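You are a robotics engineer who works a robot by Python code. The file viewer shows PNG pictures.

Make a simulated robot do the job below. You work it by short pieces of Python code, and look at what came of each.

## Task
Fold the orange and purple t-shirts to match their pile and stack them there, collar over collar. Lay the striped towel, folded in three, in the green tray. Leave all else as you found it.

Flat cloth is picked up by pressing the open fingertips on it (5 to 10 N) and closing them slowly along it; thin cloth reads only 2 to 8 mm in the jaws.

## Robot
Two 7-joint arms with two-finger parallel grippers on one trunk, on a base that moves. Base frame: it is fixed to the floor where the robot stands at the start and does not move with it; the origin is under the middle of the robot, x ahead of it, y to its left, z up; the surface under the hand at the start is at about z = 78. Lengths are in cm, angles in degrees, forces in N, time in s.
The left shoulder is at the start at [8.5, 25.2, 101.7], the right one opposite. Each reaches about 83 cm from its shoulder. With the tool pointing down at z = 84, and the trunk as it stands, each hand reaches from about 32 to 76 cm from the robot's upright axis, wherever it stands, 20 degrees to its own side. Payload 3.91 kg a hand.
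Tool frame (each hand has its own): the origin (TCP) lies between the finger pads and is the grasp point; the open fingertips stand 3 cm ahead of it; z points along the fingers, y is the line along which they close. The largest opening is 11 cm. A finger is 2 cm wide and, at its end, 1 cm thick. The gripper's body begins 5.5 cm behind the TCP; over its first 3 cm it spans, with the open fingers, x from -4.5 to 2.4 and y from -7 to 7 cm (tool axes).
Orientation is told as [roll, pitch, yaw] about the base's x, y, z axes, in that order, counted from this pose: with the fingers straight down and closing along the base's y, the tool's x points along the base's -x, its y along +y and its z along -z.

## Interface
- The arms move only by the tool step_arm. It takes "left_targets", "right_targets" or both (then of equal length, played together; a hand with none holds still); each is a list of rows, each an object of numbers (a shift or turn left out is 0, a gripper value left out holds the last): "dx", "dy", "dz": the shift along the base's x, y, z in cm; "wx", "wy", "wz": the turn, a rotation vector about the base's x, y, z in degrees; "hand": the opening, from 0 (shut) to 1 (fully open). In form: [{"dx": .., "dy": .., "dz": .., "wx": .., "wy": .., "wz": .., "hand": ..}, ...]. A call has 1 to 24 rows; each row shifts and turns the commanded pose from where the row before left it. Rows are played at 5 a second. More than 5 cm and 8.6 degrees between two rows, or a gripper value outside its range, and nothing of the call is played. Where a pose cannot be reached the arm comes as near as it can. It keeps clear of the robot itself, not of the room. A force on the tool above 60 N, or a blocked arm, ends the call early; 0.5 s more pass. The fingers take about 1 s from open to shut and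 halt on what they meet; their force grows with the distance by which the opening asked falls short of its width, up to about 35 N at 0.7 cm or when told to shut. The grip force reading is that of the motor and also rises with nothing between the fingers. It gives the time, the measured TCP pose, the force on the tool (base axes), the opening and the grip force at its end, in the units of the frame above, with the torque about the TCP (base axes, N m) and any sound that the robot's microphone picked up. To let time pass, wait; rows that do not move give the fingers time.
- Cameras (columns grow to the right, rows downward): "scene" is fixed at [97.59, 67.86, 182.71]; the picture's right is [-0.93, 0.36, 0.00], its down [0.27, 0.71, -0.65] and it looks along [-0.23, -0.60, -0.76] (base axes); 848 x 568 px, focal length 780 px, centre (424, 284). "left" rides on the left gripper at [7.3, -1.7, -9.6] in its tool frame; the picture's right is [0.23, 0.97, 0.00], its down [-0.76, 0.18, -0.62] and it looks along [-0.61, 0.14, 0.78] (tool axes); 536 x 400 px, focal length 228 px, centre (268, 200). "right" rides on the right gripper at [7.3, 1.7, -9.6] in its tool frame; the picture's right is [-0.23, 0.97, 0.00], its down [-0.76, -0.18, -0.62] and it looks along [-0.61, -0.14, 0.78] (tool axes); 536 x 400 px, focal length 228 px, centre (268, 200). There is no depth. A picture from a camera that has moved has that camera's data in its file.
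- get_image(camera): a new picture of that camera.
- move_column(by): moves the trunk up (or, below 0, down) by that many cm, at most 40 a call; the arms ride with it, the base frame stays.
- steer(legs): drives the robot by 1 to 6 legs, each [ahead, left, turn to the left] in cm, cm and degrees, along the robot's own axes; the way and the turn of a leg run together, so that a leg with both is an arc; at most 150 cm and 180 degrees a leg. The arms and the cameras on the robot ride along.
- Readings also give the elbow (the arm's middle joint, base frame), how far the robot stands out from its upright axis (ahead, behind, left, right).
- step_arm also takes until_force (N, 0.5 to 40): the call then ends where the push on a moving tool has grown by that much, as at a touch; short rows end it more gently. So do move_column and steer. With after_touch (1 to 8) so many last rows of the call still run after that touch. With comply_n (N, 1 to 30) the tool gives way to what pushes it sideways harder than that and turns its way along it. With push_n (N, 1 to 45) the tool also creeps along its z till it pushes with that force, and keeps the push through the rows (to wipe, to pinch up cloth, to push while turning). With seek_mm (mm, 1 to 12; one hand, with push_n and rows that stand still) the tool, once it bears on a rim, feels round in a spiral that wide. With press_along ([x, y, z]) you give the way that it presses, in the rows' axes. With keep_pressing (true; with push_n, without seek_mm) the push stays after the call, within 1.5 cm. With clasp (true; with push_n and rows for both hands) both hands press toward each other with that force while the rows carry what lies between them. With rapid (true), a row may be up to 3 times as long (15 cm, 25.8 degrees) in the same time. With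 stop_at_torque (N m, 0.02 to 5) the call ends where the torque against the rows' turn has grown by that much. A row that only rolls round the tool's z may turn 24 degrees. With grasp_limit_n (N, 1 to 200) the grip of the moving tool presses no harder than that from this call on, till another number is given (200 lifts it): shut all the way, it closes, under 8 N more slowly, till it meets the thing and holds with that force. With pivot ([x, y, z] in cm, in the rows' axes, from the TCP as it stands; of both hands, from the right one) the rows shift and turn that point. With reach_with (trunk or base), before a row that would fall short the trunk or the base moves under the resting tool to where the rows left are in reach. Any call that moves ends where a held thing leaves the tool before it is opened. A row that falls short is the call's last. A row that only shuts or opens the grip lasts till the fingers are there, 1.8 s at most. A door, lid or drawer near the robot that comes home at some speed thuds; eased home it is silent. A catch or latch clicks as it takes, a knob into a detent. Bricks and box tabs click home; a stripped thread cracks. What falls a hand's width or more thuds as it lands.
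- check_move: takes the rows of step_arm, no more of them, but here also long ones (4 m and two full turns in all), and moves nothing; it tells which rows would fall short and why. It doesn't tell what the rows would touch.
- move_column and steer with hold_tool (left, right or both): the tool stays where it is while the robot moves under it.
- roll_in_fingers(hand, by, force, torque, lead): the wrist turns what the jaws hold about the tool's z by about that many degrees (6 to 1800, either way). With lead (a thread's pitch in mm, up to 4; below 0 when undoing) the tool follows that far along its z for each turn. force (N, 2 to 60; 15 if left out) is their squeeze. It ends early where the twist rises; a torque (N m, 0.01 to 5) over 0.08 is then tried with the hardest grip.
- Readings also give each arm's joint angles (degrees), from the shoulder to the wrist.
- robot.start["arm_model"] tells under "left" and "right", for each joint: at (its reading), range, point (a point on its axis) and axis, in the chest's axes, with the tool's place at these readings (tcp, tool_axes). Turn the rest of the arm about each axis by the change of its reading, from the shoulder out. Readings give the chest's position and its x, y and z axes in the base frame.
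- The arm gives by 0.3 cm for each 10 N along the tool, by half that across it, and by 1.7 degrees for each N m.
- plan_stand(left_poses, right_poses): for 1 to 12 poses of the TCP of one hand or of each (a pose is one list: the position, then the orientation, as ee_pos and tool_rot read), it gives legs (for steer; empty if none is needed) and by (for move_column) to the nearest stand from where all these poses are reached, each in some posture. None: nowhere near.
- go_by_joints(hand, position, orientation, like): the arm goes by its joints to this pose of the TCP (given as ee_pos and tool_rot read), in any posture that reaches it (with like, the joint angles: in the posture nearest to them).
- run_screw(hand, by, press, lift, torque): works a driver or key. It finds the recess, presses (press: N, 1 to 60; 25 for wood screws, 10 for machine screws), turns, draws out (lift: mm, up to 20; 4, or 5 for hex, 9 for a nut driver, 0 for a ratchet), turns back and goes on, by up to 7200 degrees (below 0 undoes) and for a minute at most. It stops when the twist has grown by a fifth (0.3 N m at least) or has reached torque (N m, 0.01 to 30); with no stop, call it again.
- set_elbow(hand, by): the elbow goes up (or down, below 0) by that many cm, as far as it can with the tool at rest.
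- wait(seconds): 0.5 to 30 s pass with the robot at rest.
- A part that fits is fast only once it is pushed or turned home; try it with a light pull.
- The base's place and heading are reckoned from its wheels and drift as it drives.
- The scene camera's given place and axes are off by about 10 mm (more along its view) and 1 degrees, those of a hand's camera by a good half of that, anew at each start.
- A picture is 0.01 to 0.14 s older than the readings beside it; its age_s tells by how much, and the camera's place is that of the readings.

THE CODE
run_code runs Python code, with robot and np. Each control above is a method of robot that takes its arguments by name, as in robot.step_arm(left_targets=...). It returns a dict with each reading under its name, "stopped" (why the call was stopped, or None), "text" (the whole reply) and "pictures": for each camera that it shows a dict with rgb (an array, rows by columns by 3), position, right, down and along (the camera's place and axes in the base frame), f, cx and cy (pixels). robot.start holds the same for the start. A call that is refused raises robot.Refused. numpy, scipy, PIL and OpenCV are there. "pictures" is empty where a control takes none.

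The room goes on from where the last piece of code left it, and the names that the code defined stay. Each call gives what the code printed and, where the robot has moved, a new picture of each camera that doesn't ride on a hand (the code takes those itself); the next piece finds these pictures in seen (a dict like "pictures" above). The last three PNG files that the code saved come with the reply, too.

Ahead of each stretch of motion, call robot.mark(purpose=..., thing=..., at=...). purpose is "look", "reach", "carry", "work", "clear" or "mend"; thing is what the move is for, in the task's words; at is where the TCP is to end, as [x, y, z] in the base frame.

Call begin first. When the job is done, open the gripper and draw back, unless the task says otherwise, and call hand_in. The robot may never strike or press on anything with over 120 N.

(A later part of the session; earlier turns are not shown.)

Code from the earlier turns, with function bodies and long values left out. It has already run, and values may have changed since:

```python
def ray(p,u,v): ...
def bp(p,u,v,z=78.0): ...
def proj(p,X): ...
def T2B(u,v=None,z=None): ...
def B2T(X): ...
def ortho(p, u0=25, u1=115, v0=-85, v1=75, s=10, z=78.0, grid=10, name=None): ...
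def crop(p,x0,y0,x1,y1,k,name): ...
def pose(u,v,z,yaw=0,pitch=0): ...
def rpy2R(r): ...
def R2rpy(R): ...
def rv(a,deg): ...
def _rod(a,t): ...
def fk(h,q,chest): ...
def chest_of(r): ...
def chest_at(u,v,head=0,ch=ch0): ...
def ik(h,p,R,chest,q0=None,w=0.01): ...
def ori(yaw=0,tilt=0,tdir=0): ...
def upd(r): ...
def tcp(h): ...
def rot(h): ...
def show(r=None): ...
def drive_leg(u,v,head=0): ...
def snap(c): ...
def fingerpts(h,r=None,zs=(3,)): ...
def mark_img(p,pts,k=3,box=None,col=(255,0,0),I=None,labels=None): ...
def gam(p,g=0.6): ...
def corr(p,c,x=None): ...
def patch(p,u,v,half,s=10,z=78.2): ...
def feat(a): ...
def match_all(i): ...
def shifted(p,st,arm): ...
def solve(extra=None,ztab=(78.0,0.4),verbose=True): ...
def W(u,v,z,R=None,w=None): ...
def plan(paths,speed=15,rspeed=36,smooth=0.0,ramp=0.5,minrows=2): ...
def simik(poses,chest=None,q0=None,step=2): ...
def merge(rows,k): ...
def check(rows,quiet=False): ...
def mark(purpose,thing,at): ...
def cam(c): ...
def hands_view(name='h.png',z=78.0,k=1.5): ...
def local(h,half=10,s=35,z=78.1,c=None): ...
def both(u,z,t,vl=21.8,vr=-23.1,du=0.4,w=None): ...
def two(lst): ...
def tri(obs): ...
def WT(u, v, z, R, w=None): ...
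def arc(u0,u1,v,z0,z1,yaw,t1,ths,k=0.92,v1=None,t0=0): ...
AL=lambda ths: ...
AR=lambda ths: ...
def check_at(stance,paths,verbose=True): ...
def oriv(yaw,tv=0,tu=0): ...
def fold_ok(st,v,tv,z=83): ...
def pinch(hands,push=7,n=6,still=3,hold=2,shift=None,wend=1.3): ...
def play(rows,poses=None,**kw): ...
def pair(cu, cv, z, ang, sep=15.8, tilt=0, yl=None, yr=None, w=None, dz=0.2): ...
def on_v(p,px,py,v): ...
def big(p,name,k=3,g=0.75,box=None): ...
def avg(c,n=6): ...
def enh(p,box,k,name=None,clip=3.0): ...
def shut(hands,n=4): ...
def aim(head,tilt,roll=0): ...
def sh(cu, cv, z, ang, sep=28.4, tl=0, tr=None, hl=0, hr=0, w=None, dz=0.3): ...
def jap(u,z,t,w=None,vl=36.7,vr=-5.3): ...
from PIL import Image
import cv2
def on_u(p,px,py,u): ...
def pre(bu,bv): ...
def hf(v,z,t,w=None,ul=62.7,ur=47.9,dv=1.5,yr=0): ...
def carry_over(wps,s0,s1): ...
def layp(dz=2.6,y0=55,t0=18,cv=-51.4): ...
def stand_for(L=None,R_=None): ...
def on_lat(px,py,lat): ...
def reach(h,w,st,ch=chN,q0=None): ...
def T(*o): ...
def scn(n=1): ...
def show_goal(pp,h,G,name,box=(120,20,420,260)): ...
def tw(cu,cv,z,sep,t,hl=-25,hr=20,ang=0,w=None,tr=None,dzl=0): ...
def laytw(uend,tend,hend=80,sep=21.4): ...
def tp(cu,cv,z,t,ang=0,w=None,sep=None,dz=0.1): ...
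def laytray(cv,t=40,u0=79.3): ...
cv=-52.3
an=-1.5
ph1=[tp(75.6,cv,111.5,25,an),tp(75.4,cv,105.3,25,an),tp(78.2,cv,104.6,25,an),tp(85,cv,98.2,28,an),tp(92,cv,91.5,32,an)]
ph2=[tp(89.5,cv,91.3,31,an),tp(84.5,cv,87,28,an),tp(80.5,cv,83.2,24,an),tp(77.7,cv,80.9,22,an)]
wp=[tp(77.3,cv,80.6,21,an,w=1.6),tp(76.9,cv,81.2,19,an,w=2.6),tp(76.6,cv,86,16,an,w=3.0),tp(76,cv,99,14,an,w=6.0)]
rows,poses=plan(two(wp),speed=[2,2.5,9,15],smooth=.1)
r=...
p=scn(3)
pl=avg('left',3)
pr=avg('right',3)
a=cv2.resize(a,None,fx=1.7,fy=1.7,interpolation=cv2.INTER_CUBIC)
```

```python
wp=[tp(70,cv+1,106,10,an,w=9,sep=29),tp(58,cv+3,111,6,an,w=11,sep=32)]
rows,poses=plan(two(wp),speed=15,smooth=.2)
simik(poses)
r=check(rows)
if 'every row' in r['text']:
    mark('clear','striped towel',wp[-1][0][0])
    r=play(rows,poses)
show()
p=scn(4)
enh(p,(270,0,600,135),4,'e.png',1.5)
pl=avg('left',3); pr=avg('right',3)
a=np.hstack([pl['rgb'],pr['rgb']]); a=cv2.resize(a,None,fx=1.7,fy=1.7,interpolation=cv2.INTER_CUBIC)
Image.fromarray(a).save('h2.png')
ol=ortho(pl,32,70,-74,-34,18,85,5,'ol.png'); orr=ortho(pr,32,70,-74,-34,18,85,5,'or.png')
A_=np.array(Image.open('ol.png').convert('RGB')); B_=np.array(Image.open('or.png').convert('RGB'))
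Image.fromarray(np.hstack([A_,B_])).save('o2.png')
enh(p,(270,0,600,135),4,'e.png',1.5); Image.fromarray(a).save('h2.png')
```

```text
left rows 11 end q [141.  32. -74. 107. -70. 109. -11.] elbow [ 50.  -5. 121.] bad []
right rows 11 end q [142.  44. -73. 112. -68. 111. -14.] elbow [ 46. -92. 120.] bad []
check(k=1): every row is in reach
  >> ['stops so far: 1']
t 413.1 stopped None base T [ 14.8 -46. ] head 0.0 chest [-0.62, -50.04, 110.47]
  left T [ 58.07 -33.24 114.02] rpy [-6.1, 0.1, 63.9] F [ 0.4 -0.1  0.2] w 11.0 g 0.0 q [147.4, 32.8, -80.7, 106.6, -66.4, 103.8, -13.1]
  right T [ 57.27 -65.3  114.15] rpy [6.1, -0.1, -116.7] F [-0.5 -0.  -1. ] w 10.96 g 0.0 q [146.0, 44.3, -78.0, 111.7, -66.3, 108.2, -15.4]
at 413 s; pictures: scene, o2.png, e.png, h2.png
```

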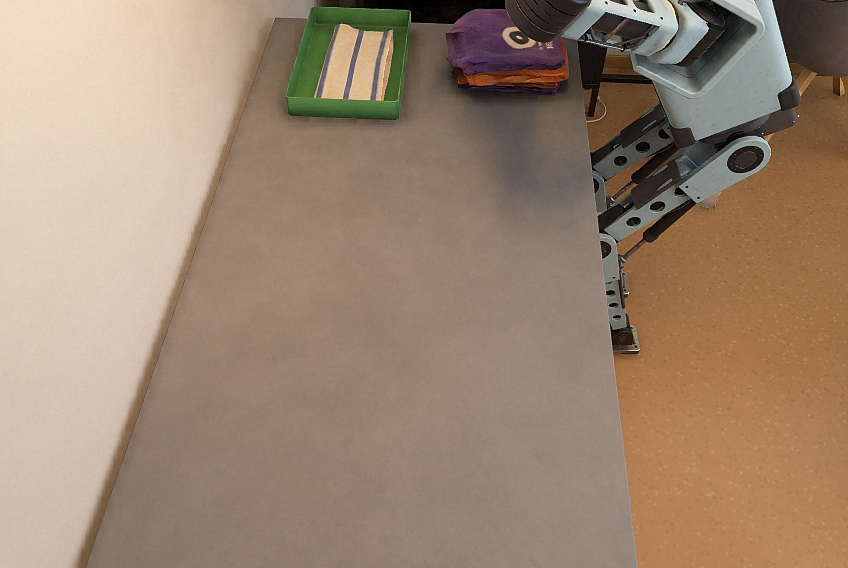

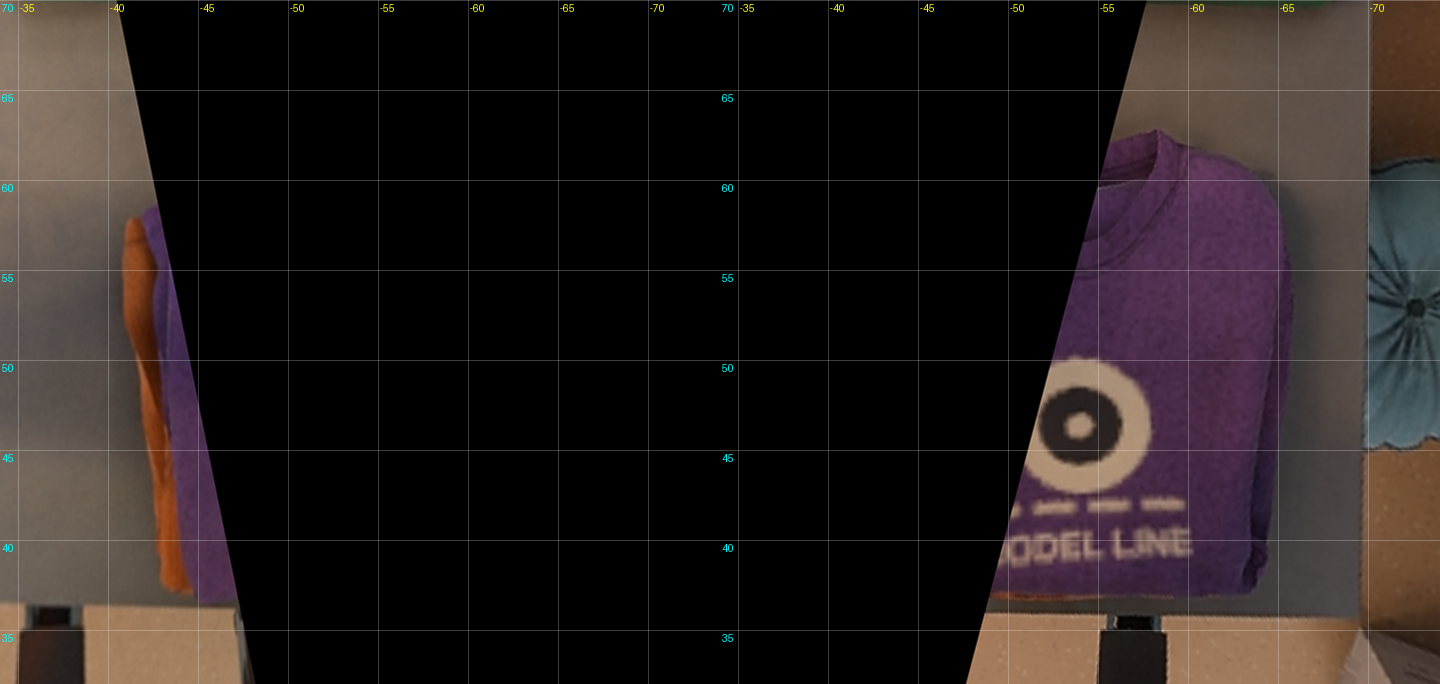

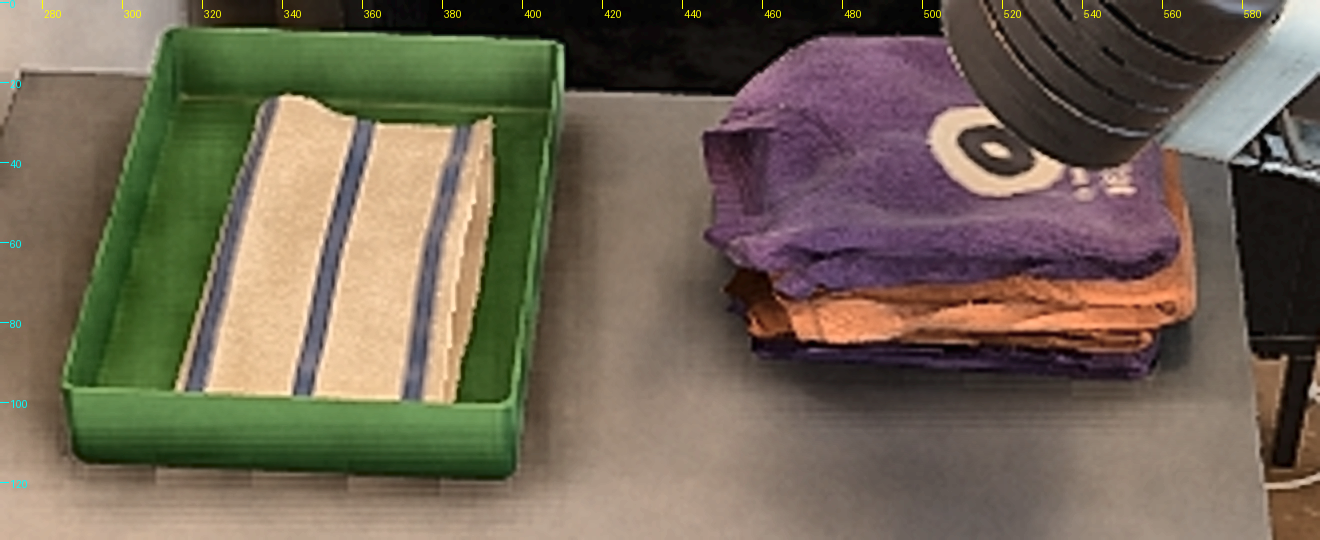

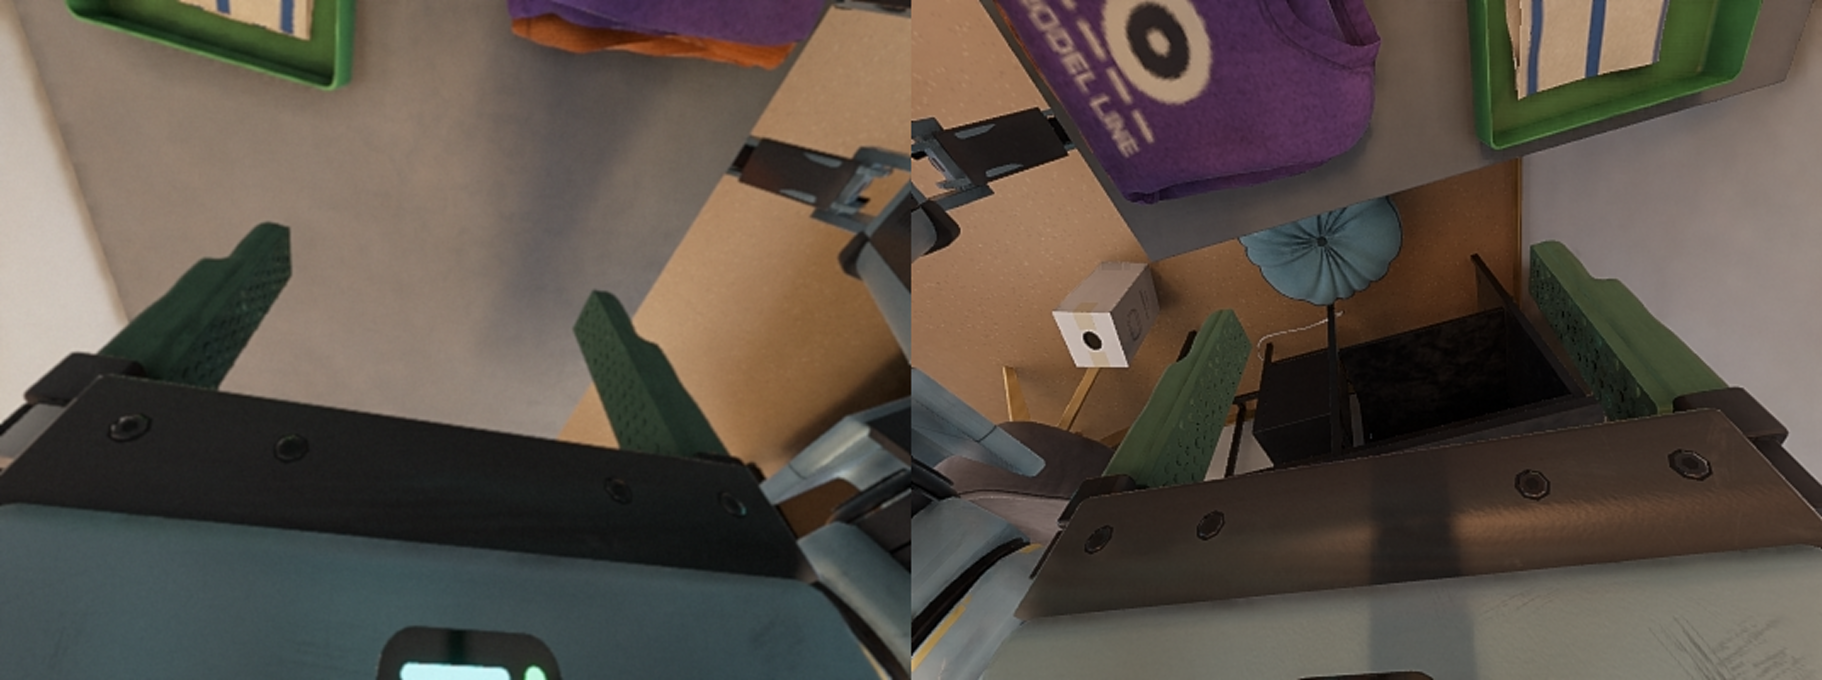

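Request:
hand_in()

```text
Handed in.
```

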